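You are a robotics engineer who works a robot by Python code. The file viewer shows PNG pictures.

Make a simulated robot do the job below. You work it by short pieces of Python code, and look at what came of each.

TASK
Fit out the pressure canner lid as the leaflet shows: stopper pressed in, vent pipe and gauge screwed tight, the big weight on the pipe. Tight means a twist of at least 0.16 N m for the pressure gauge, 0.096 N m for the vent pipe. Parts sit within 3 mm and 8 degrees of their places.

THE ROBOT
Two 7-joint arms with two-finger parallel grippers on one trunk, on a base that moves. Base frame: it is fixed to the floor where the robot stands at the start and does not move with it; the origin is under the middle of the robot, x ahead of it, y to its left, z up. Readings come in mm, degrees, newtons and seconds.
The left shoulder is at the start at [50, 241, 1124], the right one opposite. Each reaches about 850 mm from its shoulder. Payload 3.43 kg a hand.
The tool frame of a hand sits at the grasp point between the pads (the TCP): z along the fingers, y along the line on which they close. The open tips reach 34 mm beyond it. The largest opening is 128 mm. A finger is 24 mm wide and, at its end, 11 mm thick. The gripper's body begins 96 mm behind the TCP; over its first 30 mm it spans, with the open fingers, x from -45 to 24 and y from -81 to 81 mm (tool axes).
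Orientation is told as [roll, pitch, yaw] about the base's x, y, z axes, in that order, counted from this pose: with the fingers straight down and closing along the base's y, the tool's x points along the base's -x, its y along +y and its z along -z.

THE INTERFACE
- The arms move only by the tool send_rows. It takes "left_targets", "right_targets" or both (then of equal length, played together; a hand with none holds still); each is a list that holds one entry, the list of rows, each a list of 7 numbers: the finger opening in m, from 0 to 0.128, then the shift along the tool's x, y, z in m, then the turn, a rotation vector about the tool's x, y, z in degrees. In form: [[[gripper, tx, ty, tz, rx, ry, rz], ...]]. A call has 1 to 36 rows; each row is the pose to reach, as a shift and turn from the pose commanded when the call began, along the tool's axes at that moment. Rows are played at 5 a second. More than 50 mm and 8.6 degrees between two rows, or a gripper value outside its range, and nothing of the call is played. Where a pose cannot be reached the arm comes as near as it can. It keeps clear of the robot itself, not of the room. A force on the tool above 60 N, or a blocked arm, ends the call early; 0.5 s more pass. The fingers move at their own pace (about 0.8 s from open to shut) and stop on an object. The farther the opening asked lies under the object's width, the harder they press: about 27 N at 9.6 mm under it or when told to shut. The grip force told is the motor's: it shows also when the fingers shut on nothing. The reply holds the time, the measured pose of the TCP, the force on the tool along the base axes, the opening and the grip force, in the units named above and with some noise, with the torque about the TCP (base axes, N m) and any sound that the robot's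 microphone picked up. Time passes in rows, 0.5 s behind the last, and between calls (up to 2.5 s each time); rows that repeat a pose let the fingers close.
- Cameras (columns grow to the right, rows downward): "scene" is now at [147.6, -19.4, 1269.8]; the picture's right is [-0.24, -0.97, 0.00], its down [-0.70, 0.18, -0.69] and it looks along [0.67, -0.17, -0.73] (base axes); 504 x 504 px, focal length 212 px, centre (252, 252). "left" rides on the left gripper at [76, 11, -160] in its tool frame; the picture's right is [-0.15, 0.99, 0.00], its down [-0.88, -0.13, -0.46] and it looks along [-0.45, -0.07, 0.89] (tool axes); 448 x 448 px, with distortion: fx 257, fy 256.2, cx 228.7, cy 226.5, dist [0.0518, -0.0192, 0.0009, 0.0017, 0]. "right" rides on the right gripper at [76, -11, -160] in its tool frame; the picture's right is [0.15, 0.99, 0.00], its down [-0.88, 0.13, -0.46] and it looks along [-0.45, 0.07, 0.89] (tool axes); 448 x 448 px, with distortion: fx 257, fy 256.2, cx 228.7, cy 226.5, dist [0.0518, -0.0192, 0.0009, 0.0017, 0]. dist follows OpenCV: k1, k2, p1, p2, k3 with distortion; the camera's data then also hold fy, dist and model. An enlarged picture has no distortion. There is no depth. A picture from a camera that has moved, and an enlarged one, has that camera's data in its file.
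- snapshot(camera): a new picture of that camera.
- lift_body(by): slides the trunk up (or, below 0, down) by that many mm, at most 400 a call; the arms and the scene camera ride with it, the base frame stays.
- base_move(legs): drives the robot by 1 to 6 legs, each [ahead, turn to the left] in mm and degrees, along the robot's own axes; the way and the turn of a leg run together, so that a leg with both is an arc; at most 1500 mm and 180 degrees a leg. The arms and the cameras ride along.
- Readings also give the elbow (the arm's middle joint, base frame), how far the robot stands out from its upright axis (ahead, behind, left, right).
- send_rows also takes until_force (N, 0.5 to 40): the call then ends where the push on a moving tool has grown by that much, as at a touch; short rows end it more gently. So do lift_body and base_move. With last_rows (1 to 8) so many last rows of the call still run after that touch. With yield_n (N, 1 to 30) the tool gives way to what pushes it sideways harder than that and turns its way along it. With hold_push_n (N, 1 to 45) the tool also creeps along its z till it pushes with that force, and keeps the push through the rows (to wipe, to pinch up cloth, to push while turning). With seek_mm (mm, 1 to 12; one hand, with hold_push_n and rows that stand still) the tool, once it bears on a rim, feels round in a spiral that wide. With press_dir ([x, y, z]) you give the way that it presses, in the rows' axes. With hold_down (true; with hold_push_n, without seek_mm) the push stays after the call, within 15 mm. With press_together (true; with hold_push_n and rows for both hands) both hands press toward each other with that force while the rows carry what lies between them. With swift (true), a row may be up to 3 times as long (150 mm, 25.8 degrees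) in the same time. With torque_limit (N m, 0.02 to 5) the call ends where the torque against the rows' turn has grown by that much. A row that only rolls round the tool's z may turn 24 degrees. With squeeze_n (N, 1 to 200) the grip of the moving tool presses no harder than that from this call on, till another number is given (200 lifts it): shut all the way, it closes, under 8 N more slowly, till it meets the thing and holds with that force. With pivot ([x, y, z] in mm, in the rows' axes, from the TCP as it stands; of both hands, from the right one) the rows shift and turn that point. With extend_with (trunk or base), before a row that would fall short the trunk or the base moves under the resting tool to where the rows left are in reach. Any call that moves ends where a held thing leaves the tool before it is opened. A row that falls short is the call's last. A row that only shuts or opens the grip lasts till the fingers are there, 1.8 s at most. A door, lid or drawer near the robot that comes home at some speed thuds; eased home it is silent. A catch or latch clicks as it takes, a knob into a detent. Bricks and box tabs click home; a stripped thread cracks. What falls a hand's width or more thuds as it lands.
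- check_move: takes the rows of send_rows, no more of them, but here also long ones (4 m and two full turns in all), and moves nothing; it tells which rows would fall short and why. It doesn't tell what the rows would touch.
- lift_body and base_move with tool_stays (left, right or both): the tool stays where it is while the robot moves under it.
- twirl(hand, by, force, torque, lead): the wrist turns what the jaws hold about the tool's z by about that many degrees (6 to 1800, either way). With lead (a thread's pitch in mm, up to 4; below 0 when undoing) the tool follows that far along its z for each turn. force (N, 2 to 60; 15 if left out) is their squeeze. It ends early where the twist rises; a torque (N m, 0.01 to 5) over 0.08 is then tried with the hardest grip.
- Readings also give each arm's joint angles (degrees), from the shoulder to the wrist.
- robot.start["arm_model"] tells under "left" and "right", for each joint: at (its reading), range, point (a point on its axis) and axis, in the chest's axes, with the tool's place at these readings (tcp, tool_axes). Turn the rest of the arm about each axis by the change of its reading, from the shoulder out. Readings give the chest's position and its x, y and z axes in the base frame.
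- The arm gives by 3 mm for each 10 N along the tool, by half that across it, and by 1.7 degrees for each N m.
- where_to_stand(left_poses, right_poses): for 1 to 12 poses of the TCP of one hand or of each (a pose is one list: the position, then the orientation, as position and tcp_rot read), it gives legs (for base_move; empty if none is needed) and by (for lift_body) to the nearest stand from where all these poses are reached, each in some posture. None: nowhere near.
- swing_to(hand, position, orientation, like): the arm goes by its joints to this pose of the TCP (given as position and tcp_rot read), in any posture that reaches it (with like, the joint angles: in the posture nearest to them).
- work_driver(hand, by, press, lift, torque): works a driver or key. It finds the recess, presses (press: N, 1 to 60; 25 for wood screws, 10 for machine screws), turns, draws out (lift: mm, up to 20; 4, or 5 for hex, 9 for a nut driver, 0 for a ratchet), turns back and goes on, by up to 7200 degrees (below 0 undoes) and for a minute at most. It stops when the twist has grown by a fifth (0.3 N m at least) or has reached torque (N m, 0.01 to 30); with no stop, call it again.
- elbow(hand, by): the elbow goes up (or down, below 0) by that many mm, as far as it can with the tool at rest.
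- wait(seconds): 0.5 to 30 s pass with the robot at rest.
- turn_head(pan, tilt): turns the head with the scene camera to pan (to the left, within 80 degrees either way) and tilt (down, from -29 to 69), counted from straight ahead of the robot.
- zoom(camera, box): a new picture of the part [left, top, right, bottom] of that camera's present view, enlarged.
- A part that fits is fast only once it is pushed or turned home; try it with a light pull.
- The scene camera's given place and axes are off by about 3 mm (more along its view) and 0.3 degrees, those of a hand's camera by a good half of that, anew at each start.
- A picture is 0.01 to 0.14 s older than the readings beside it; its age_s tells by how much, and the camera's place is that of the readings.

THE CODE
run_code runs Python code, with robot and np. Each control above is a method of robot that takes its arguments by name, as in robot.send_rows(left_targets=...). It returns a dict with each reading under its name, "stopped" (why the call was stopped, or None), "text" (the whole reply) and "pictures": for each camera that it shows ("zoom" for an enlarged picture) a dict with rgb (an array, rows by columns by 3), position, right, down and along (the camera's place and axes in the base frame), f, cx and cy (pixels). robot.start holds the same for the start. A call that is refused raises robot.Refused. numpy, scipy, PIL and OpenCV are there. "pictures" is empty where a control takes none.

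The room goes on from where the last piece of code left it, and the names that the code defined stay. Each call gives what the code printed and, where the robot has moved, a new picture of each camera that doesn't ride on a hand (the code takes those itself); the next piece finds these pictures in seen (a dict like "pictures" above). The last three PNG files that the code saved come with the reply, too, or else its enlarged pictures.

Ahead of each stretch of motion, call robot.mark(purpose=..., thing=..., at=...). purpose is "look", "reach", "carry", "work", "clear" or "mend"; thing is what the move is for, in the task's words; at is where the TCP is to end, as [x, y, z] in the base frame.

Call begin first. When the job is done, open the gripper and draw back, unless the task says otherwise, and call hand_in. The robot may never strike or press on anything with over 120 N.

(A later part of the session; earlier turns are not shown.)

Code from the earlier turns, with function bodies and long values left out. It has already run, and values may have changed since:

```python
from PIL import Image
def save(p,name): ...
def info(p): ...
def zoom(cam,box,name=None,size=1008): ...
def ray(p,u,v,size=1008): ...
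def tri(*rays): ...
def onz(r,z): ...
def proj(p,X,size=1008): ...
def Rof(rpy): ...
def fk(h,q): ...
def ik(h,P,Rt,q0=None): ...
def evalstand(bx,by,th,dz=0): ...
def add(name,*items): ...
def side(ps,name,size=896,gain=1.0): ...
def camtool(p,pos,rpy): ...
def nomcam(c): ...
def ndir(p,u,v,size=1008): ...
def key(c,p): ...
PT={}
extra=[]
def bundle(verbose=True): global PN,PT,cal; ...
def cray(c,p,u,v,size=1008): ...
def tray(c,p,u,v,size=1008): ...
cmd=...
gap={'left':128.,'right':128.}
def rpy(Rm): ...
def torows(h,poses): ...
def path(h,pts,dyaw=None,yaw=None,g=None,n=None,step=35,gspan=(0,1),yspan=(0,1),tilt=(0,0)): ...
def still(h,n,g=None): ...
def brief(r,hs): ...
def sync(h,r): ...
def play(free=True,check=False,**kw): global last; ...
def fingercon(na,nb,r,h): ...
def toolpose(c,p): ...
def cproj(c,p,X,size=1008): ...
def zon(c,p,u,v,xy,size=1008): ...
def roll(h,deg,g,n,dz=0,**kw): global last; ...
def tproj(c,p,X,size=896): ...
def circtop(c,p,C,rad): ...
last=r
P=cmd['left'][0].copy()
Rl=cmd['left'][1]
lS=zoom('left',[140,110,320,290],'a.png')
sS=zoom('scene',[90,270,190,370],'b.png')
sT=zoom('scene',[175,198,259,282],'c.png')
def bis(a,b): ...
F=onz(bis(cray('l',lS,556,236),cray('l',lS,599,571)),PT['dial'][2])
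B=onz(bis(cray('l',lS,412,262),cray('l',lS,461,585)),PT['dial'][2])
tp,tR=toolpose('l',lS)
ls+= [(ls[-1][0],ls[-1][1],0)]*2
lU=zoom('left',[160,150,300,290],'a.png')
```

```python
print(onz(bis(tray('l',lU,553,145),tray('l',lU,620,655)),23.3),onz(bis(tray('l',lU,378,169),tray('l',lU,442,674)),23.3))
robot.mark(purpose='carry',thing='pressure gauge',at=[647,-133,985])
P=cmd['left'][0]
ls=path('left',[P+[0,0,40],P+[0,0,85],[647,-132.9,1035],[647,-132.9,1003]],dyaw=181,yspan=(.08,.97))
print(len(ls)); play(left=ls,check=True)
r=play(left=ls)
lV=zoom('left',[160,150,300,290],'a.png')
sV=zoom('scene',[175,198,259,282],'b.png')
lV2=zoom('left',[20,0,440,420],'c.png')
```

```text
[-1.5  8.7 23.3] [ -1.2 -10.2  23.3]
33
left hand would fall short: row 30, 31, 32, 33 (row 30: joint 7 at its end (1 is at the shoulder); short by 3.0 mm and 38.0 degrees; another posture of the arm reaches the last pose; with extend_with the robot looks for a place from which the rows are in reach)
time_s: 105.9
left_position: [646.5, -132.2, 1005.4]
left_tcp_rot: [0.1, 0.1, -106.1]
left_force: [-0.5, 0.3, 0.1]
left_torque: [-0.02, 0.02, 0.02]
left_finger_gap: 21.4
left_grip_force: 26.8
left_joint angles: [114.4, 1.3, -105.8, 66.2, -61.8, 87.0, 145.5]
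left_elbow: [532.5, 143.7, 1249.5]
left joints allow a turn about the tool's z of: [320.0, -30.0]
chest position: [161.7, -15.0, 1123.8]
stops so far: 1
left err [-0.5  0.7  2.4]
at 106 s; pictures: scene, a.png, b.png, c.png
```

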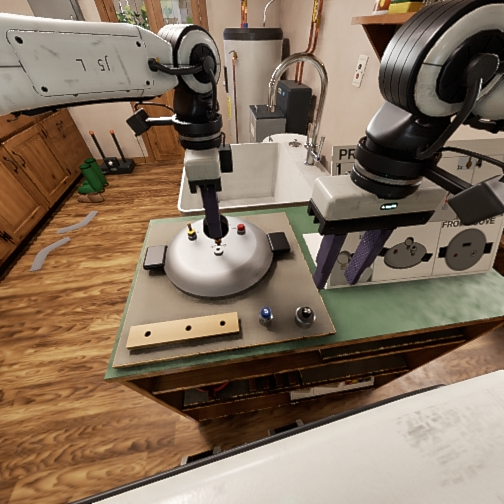

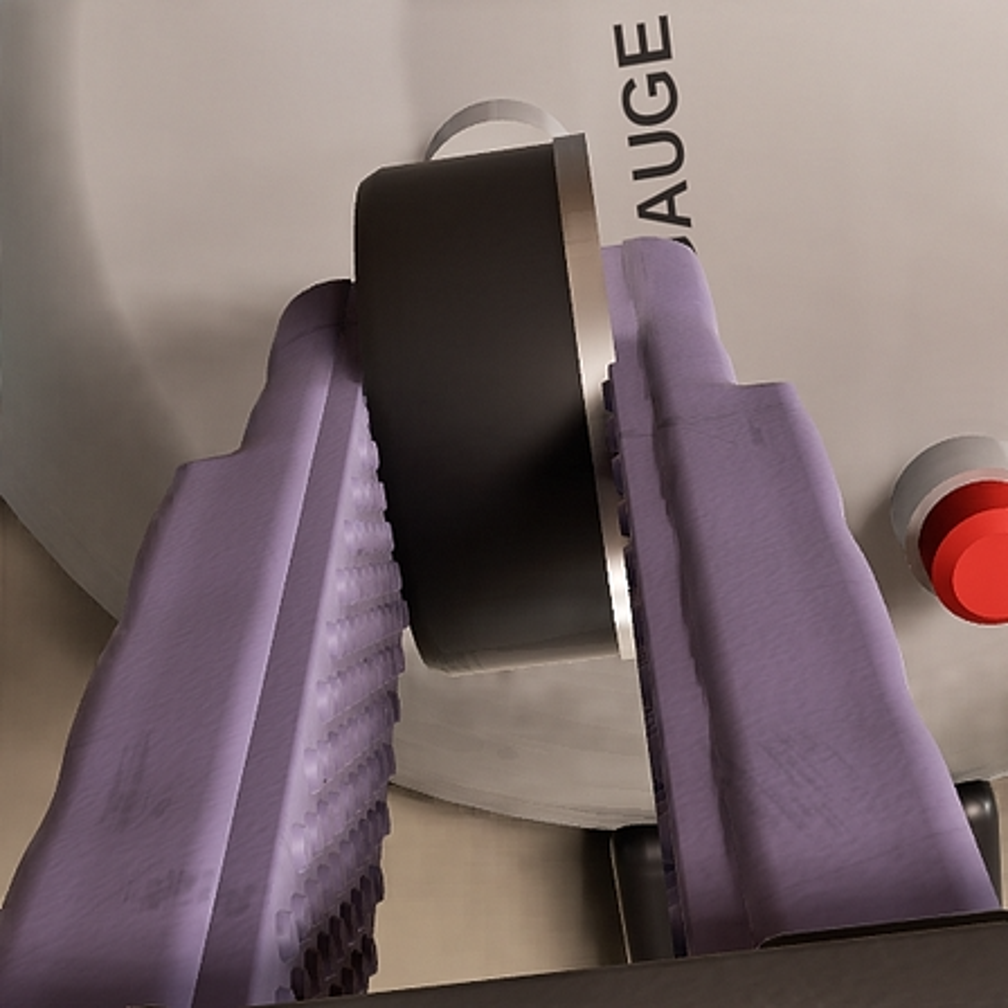

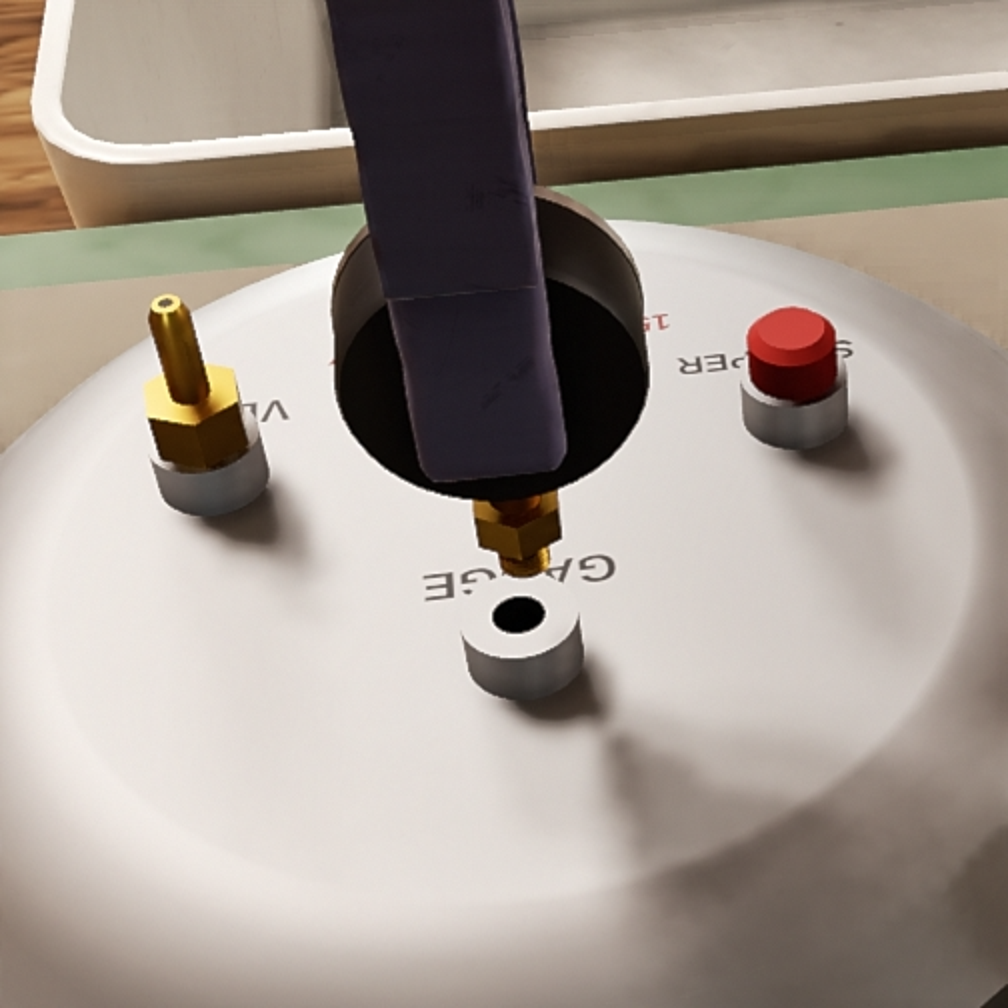

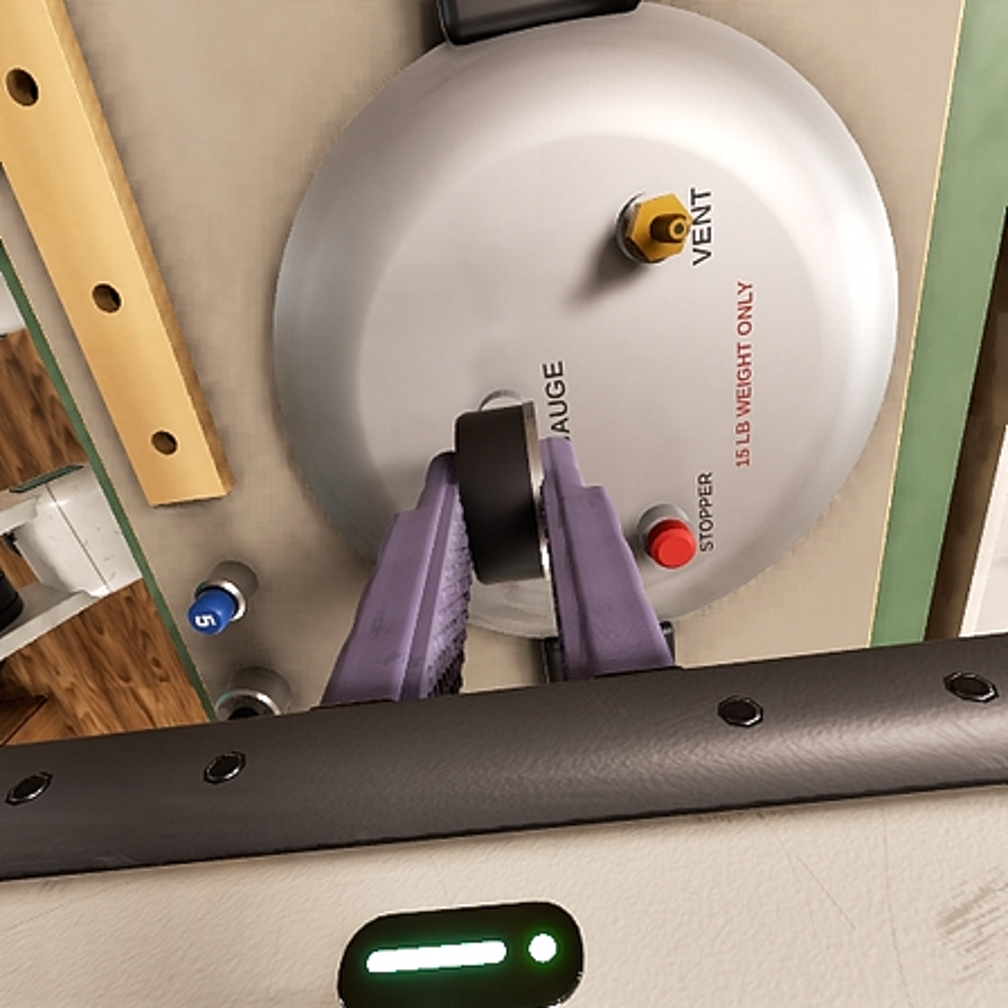

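```python
add('bG',('s',sV,518.5,614)); add('tip3',('s',sT,167.5,308.5),('s',sV,165.5,303),('l',lV2,678.5,229.5)); add('stop3',('s',sT,791,333),('s',sV,791,328),('l',lV2,673,547)); add('rh',('l',lV2,163.5,443))
extra.append(lambda P:np.r_[(P['tip3']-P['bV'])[:2],(P['stop3']-P['bS'])[:2]]/.15)
bundle()
tp,tR=toolpose('l',lV); print(tp,rpy(tR),cmd['left'][0])
for nm,X in [('back centre',[-1.35,-11,23.3]),('hex bottom',[-1.35,0,66.5]),('stem bottom',[-1.35,0,75]),('stem near edge',[-1.35,-5,75]),('finger tip',[0,-22,34])]: print(nm,cproj('s',sV,tp+tR@X))
print('boss in tool',tR.T@(PT['bG']-tp), 'stem->hole',PT['bG']-(tp+tR@[-1.35,0,75]))
im=Image.fromarray(sV['rgb']).crop((210,230,310,360)).resize((800,1040),Image.BICUBIC); im.save('a.png')
```

```text
chi2 80.3 dof 149
[[-0.06 -0.22  0.02 -1.43  2.32 -0.78]
 [ 0.   -0.01 -0.11 -0.66  0.87  1.19]
 [ 0.15  0.07  0.23  1.67  1.64 -2.13]] [11.84 65.32]
tip [508.7 -21.9 911. ] [0.3 0.3 0.7]
stop [490.5 -83.9 887.3] [0.3 0.2 0.7]
c1 [ 463.1 -107.   875.5] [0.3 0.3 0.7]
c2 [ 501.1 -118.   875.5] [0.3 0.3 0.7]
c3 [520.8  88.8 875.5] [0.4 0.3 0.7]
dial [519.2  53.1 918.6] [0.5 0.3 0.9]
bG [ 646.9 -132.8  914.8] [0.3 0.3 0.8]
bV [724.4 -90.2 914.8] [0.4 0.3 0.8]
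bS [ 691.  -209.3  914.7] [0.4 0.3 0.8]
w15 [ 434.9 -237.3  900.3] [0.6 0.4 1.2]
f1a [ 471.8 -103.   910.7] [0.5 0.3 1.4]
f1b [484.2 -59.2 910.6] [0.6 0.3 1.4]
stop2 [ 692.9 -209.1  974.6] [0.6 0.4 1. ]
rh [490.3 -84.1 875.5] [0.3 0.3 0.7]
tip2 [ 722.7  -89.9 1002.6] [0.4 0.4 0.8]
tip3 [724.4 -90.2 949.5] [0.4 0.3 0.8]
stop3 [ 691.1 -209.3  925.8] [0.4 0.3 0.8]
[ 645.8266 -134.5801 1005.7385] [   0.1218    0.0241 -106.1515] [ 646.875 -132.725 1003.6  ]
back centre [493.8947 384.1777]
hex bottom [520.6273 521.4749]
stem bottom [525.9134 553.7904]
stem near edge [527.1578 572.2377]
finger tip [496.2681 473.8419]
boss in tool [ 2.0154  0.3716 90.9804] stem->hole [  1.321    3.1269 -15.977 ]
at 106 s; pictures: a.png
```

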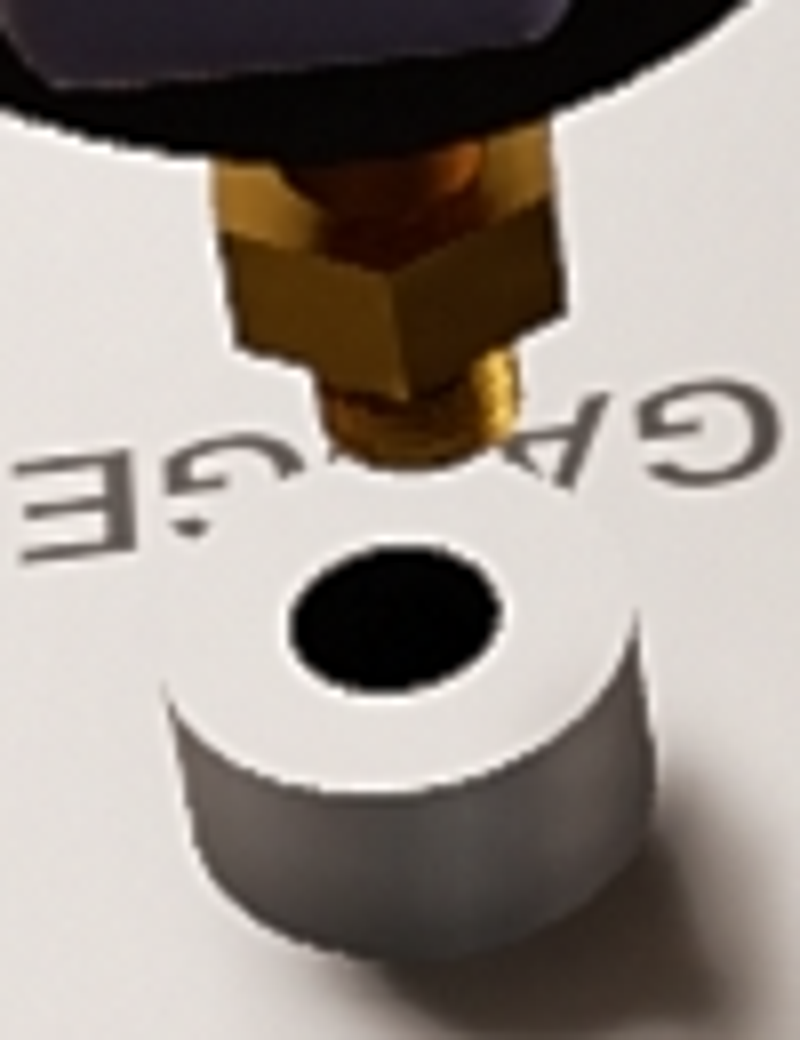

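```python
cmd['left'][0]=np.array([645.9,-134.3,1005.3])
P=cmd['left'][0]+[1.6,2.9,0]
ls=path('left',[[P[0],P[1],999],[P[0],P[1],992.5]],n=3)
r=play(left=ls,free=False)
sW=zoom('scene',[175,198,259,282]); lW=zoom('left',[160,100,340,280],'b.png')
im=Image.fromarray(sW['rgb']).crop((210,230,310,360)).resize((800,1040),Image.BICUBIC); im.save('a.png')
```

```text
time_s: 106.8
left_position: [648.4, -130.2, 992.3]
left_tcp_rot: [0.1, 0.1, -106.1]
left_force: [0.2, -1.1, -1.5]
left_torque: [0.02, 0.01, 0.0]
left_finger_gap: 21.4
left_grip_force: 26.7
left_joint angles: [113.3, 2.1, -106.6, 67.5, -62.6, 85.6, 145.7]
left_elbow: [538.8, 151.7, 1240.6]
left joints allow a turn about the tool's z of: [320.0, -30.0]
chest position: [161.8, -15.0, 1123.8]
stops so far: 1
left err [ 0.9  1.2 -0.2]
at 107 s; pictures: scene, b.png, a.png
```

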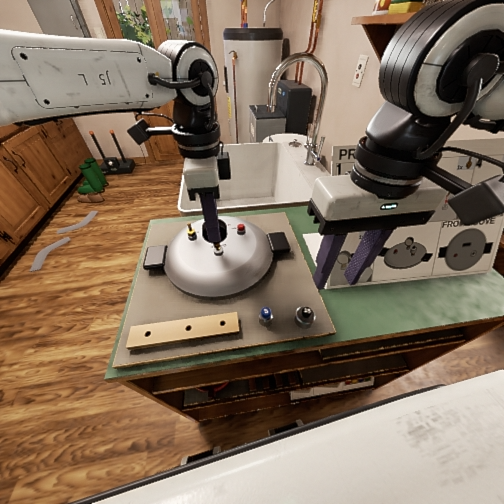

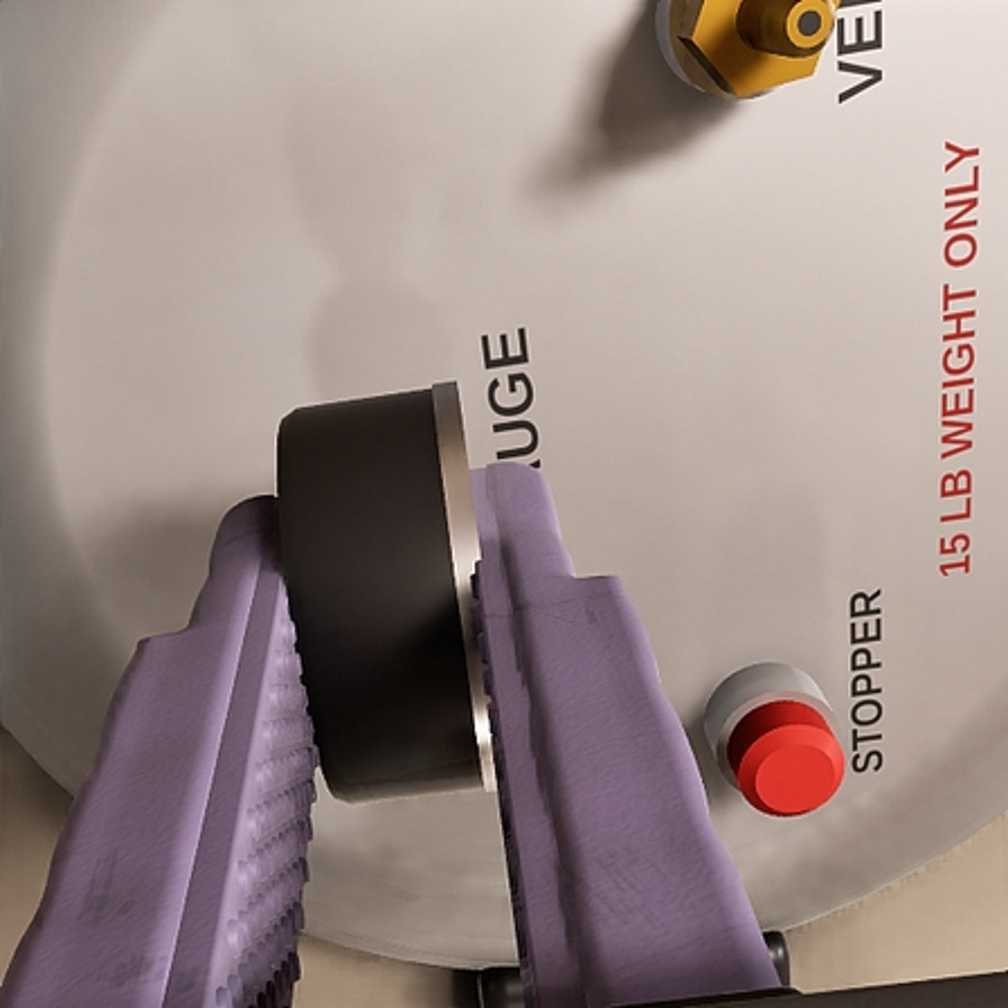

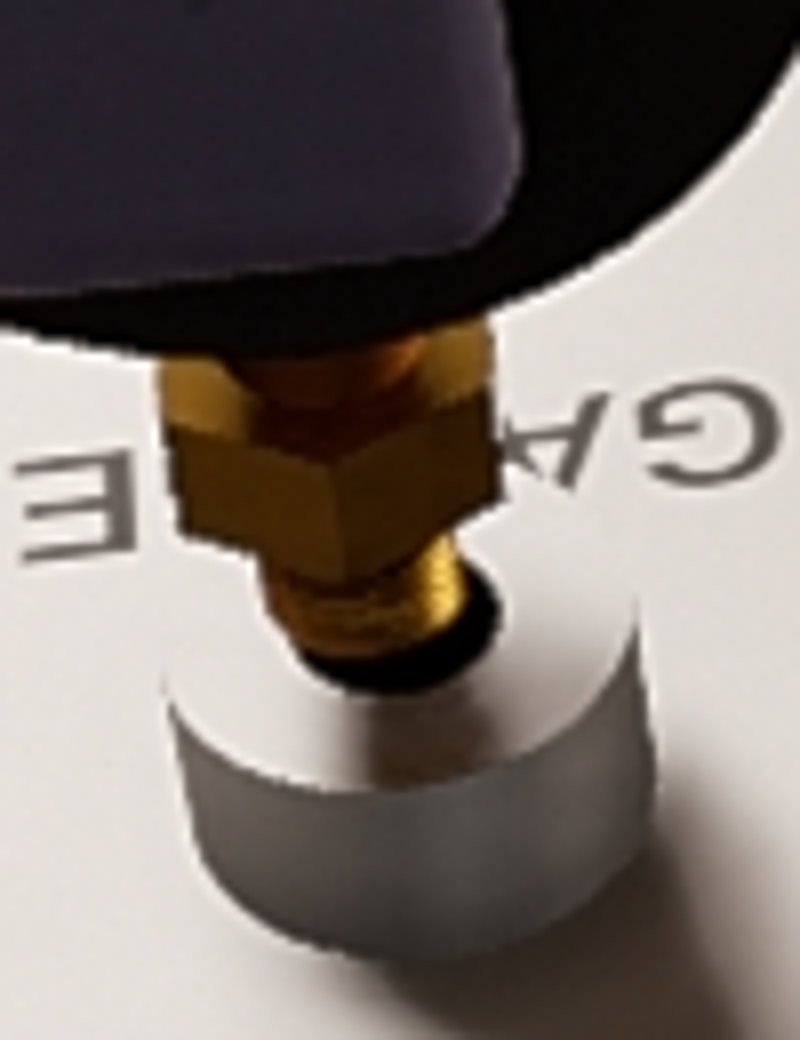

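```python
add('tip3',('l',lW,809.5,23)); add('stop3',('l',lW,795,774))
bundle(False)
tp,tR=toolpose('l',lW); print(tp,rpy(tR),cmd['left'][0])
print('boss in tool',tR.T@(PT['bG']-tp), 'stem->hole',PT['bG']-(tp+tR@[-1.35,0,75]))
u,v=(210+368/8)*2,(230+588/8)*2; u2,v2=(210+395/8)*2,(230+619/8)*2
for h in (1.5,2,2.5,3): print(h,onz(cray('s',sW,u2,v2),PT['bG'][2])-onz(cray('s',sW,u,v),PT['bG'][2]+h))
```

```text
[ 648.1941 -130.5559  991.3678] [   0.1591    0.0877 -106.1603] [ 647.5 -131.4  992.5]
boss in tool [-2.2872 -0.5699 77.5011] stem->hole [-0.7991 -0.7415 -2.5048]
1.5 [-1.1 -0.9 -1.5]
2 [-0.6 -1.  -2. ]
2.5 [-0.1 -1.1 -2.5]
3 [ 0.4 -1.2 -3. ]
at 107 s; pictures: none, as the robot has not moved
```

```python
cmd['left'][0]=np.array([648.2,-130.5,992.0])
P=cmd['left'][0]+[-0.6,-0.95,0]; Rl=cmd['left'][1]
ls=[(P-[0,0,d],Rl,0) for d in [0.3,1.2]+list(np.arange(2.4,12,1.2))]
r=play(left=ls,until_force=3.5,free=False)
sX=zoom('scene',[175,198,259,282],'b.png'); lX=zoom('left',[160,100,340,280])
def crop(p,name=None):
    im=Image.fromarray(p['rgb']).crop((210,230,310,360)).resize((800,1040),Image.BICUBIC)
    if name: im.save(name)
    return np.array(im)
crop(sX,'a.png');
```

```text
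time_s: 108.9
left_position: [647.6, -131.3, 985.7]
left_tcp_rot: [0.0, 0.0, -106.1]
left_force: [-0.1, -0.3, -2.1]
left_torque: [-0.02, 0.02, 0.01]
left_finger_gap: 21.4
left_grip_force: 27.1
left_joint angles: [112.8, 2.1, -106.9, 67.9, -62.9, 84.8, 146.0]
left_elbow: [538.4, 148.7, 1238.4]
left joints allow a turn about the tool's z of: [320.0, -30.0]
chest position: [161.8, -15.1, 1123.7]
stops so far: 1
stopped in row 8 (left hand): the force on the tool changed by as much as was asked; the commanded pose now lies on the row's line, as far along as the tool got
at 109 s; pictures: scene, b.png, a.png
```

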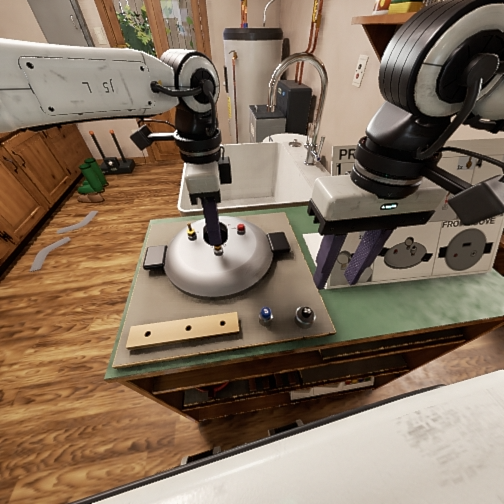

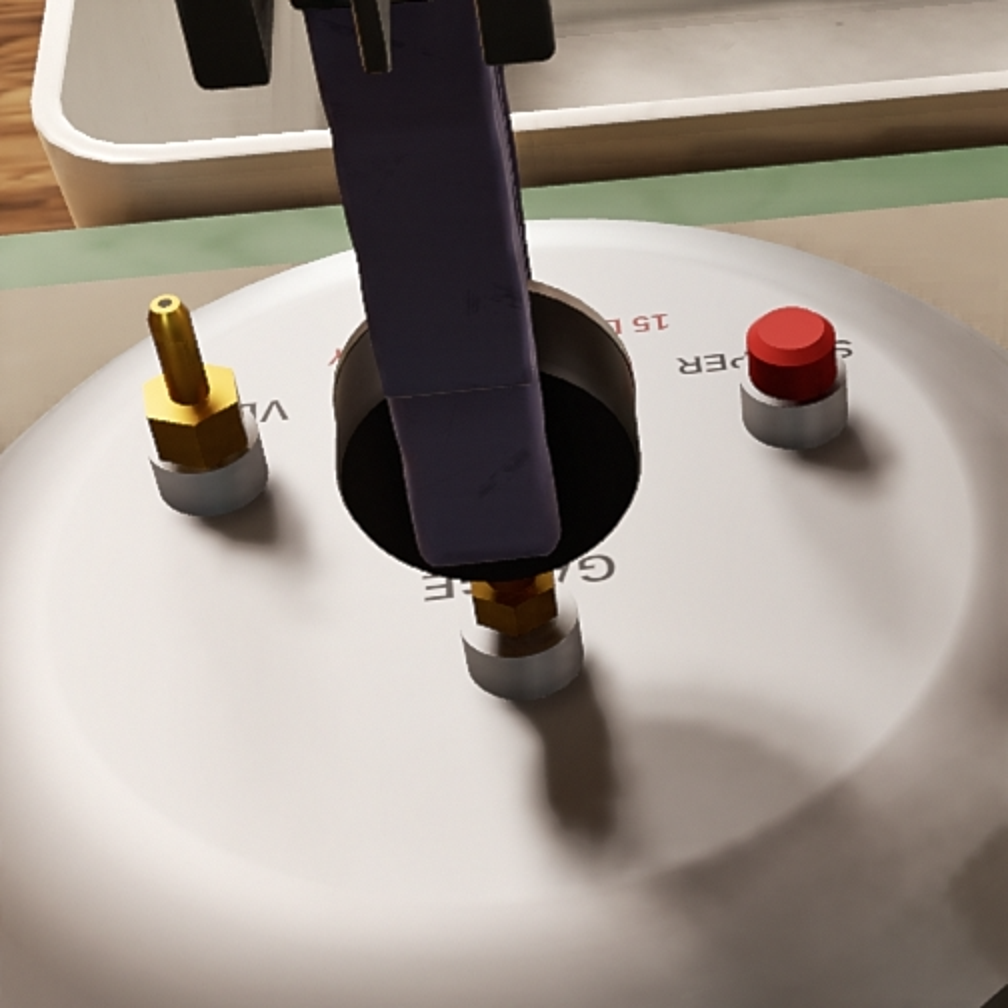

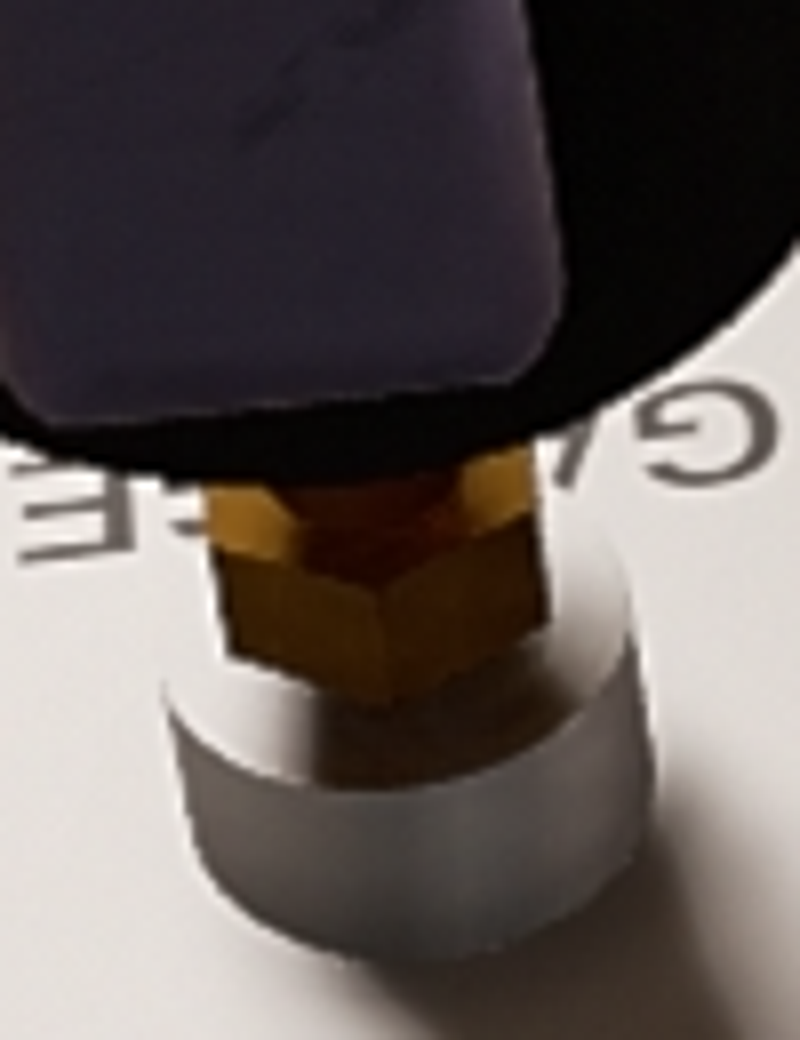

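```python
robot.mark(purpose='work',thing='pressure gauge',at=[647,-133,982])
r=roll('left',300,0,16,pivot=[-1.35,0,0],hold_push_n=3,torque_limit=0.1)
sY=zoom('scene',[175,198,259,282]); lY=zoom('left',[160,150,300,290]); side([lY,sY],'b.png')
crop(sY,'a.png');
```

```text
time_s: 112.7
left_position: [647.4, -130.8, 983.8]
left_tcp_rot: [0.0, 0.0, -46.1]
left_force: [-0.3, 0.9, -0.1]
left_torque: [-0.01, -0.01, 0.07]
left_finger_gap: 21.4
left_grip_force: 26.9
left_joint angles: [99.5, 3.5, -85.9, 68.2, -82.9, 97.8, -149.6]
left_elbow: [556.5, 154.7, 1177.3]
left joints allow a turn about the tool's z of: [20.0, -340.0]
chest position: [161.7, -15.0, 1123.7]
stops so far: 1
at 113 s; pictures: scene, b.png, a.png
```

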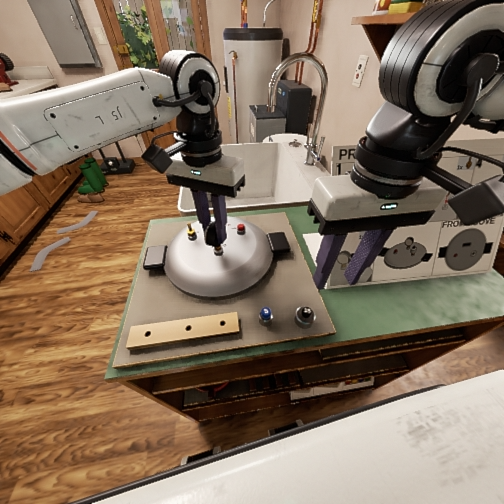

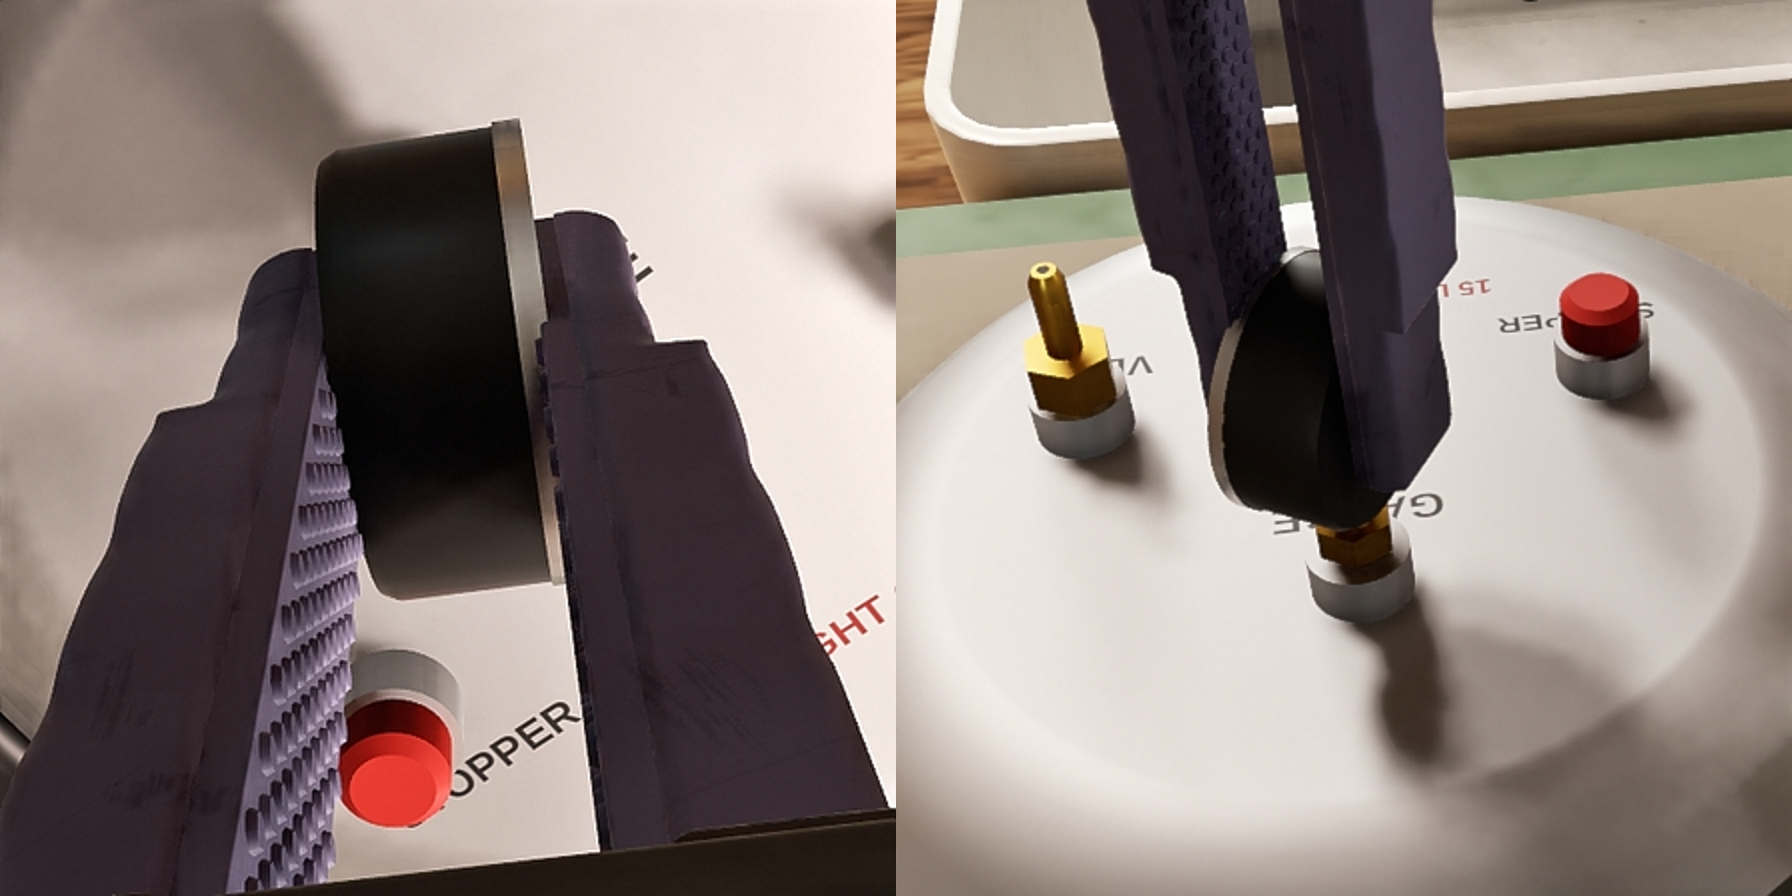

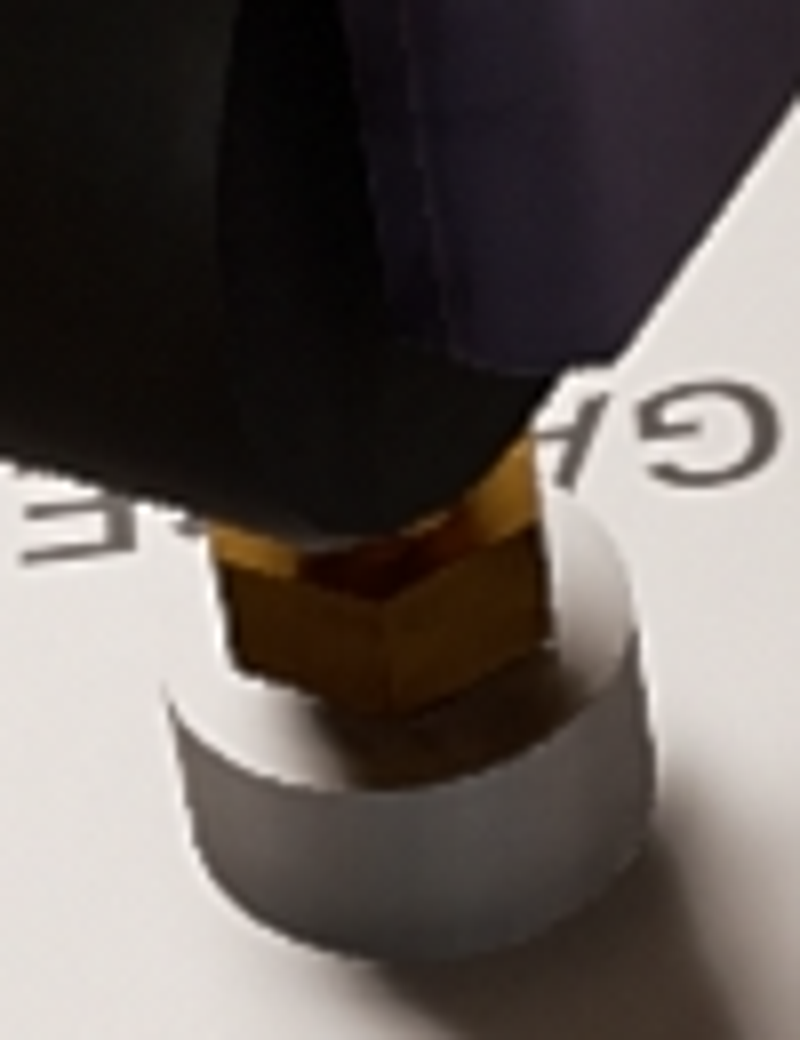

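```python
def regrip(dx=0,dy=0,dz=0,back=180):
    global last
    s=[dx/1000,dy/1000,dz/1000]
    rows=[[0.076,0,0,0,0,0,0],[0.076,0,0,0,0,0,0],[0.076,*s,0,0,-4]]+[[0.076,*s,0,0,-4-(back-4)*(i+1)/8] for i in range(8)]+[[0.05,*s,0,0,-back],[0.0,*s,0,0,-back],[0.0,*s,0,0,-back]]
    r=robot.send_rows(left_targets=[rows]); last=r; sync('left',r)
    print('regrip',r['stopped'],r['left_position'],r['left_tcp_rot'],r.get('left_mean force'),r['left_torque'],r['left_finger_gap'],r.get('heard'))
    return r
regrip(dx=-1.4,dz=-0.3)
lZ=zoom('left',[160,150,300,290]); sZ0=zoom('scene',[175,198,259,282])
r=roll('left',180,0,10,dz=0.55,torque_limit=0.1)
sZ=zoom('scene',[175,198,259,282]); side([lZ,sZ],'b.png')
Image.fromarray(np.hstack([crop(sZ0),crop(sZ)])).save('a.png')
```

```text
regrip None [646.8, -131.6, 984.8] [-0.2, 0.1, 133.7] [0.24, 0.37, 0.32] [-0.01, -0.02, 0.04] 21.4 None
time_s: 120.0
left_position: [647.1, -131.7, 984.3]
left_tcp_rot: [-0.1, 0.1, -45.9]
left_force: [0.7, -0.1, 2.6]
left_torque: [0.03, -0.01, -0.02]
left_finger_gap: 21.4
left_grip_force: 26.6
left_joint angles: [99.0, 3.2, -85.2, 67.5, -83.6, 98.3, -149.7]
left_elbow: [556.6, 150.5, 1175.1]
left joints allow a turn about the tool's z of: [20.0, -340.0]
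chest position: [161.6, -15.0, 1124.1]
stops so far: 1
at 120 s; pictures: scene, b.png, a.png
```

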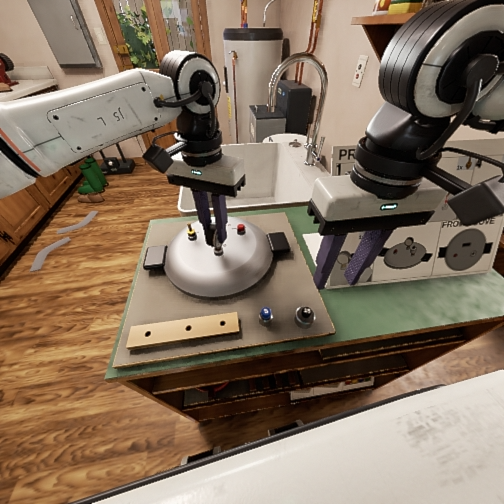

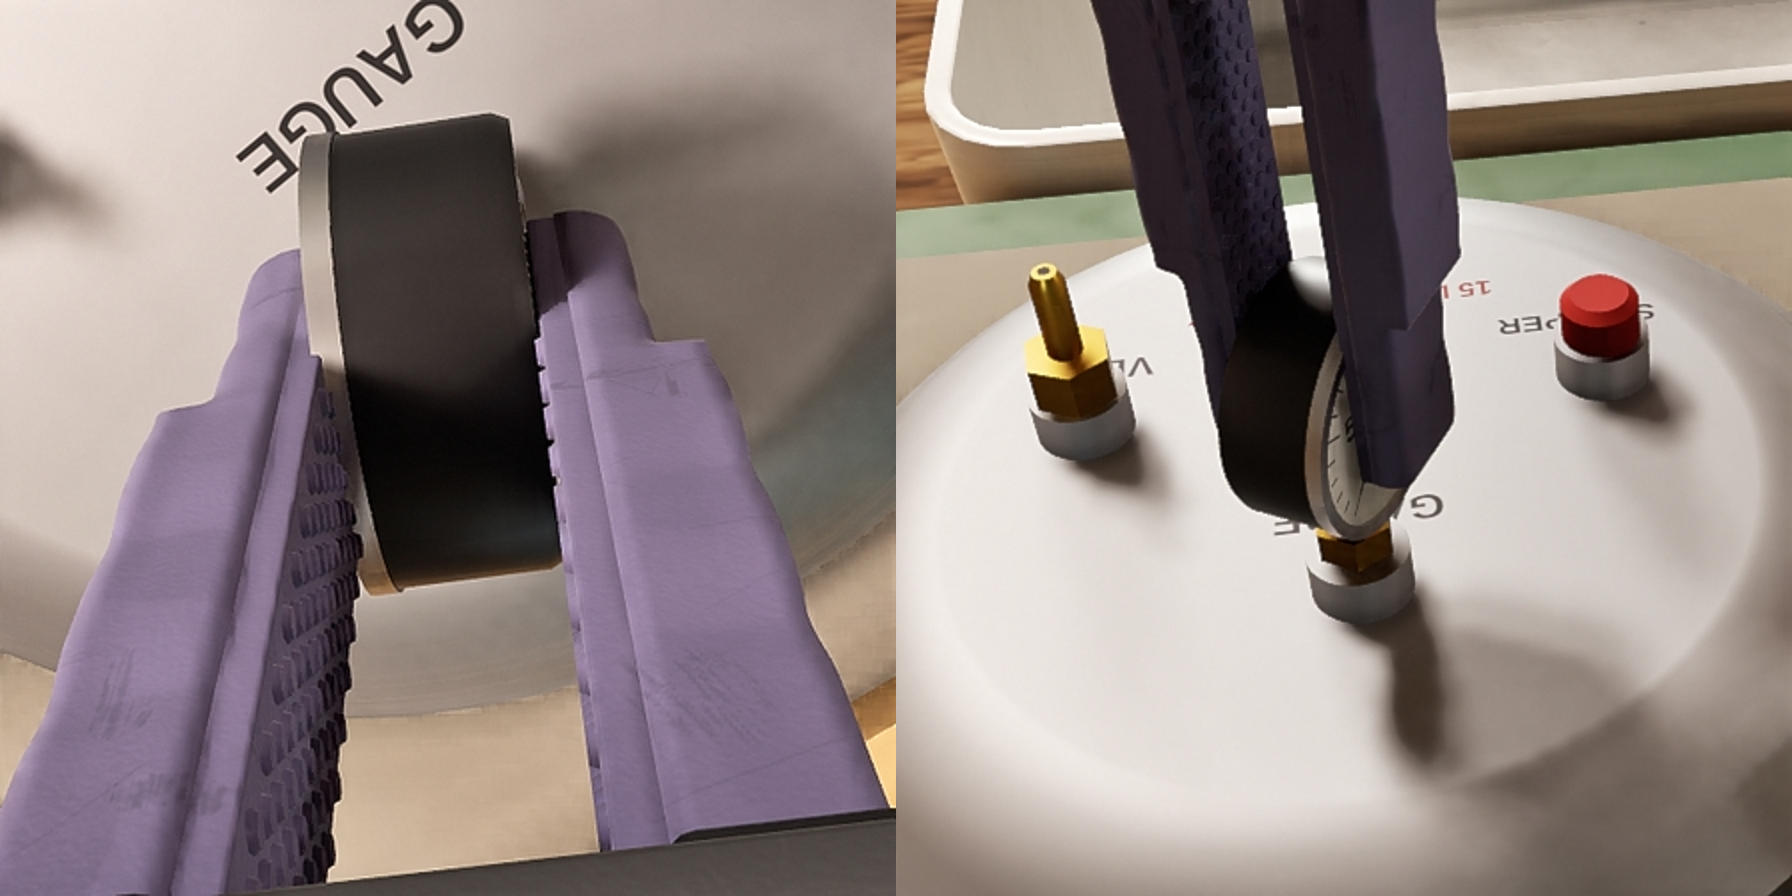

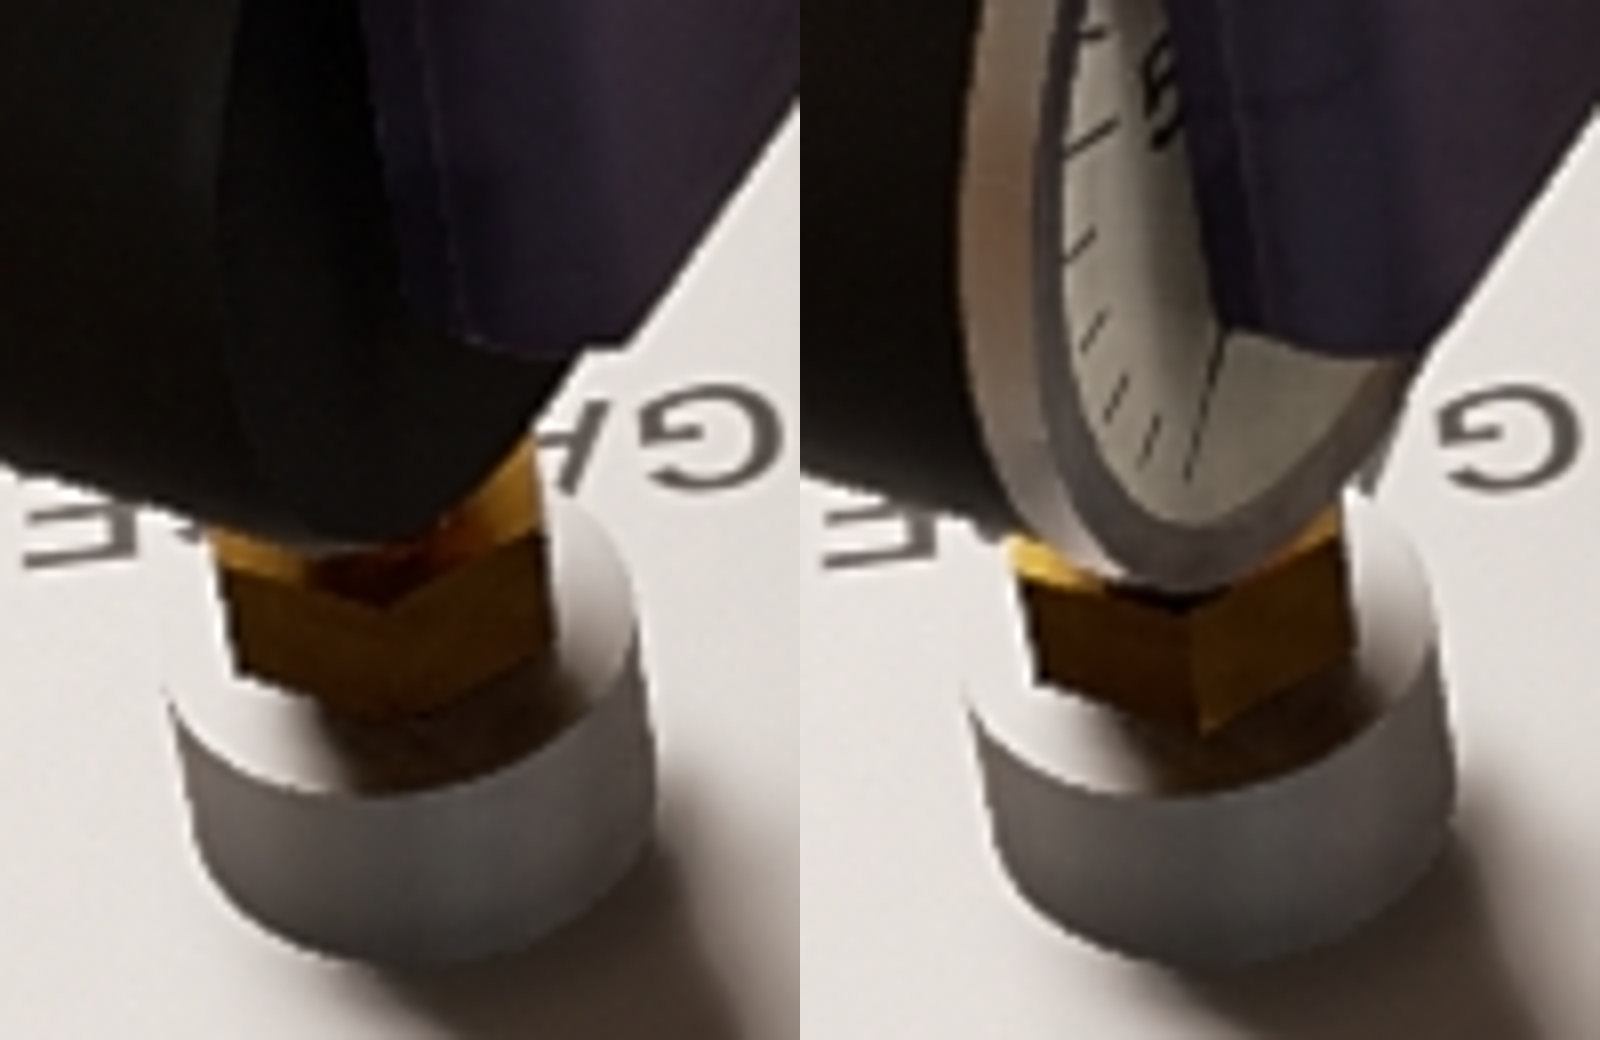

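```python
regrip()
r=roll('left',180,0,12,dz=0.55,torque_limit=0.1)
sZ2=zoom('scene',[175,198,259,282])
Image.fromarray(np.hstack([crop(sZ0),crop(sZ2)])).save('a.png')
```

```text
regrip None [648.5, -133.2, 983.7] [0.1, -0.2, 134.2] [0.48, 0.18, 0.19] [0.01, 0.07, -0.01] 21.4 None
time_s: 127.5
left_position: [646.7, -131.8, 983.7]
left_tcp_rot: [0.0, -0.1, -46.1]
left_force: [-1.8, 3.1, -0.5]
left_torque: [-0.06, -0.06, 0.06]
left_finger_gap: 21.4
left_grip_force: 26.9
left_joint angles: [98.6, 3.3, -84.9, 67.9, -84.1, 98.4, -149.7]
left_elbow: [559.3, 151.0, 1171.8]
left joints allow a turn about the tool's z of: [20.0, -340.0]
chest position: [161.4, -14.6, 1124.2]
stops so far: 1
at 128 s; pictures: scene, a.png
```

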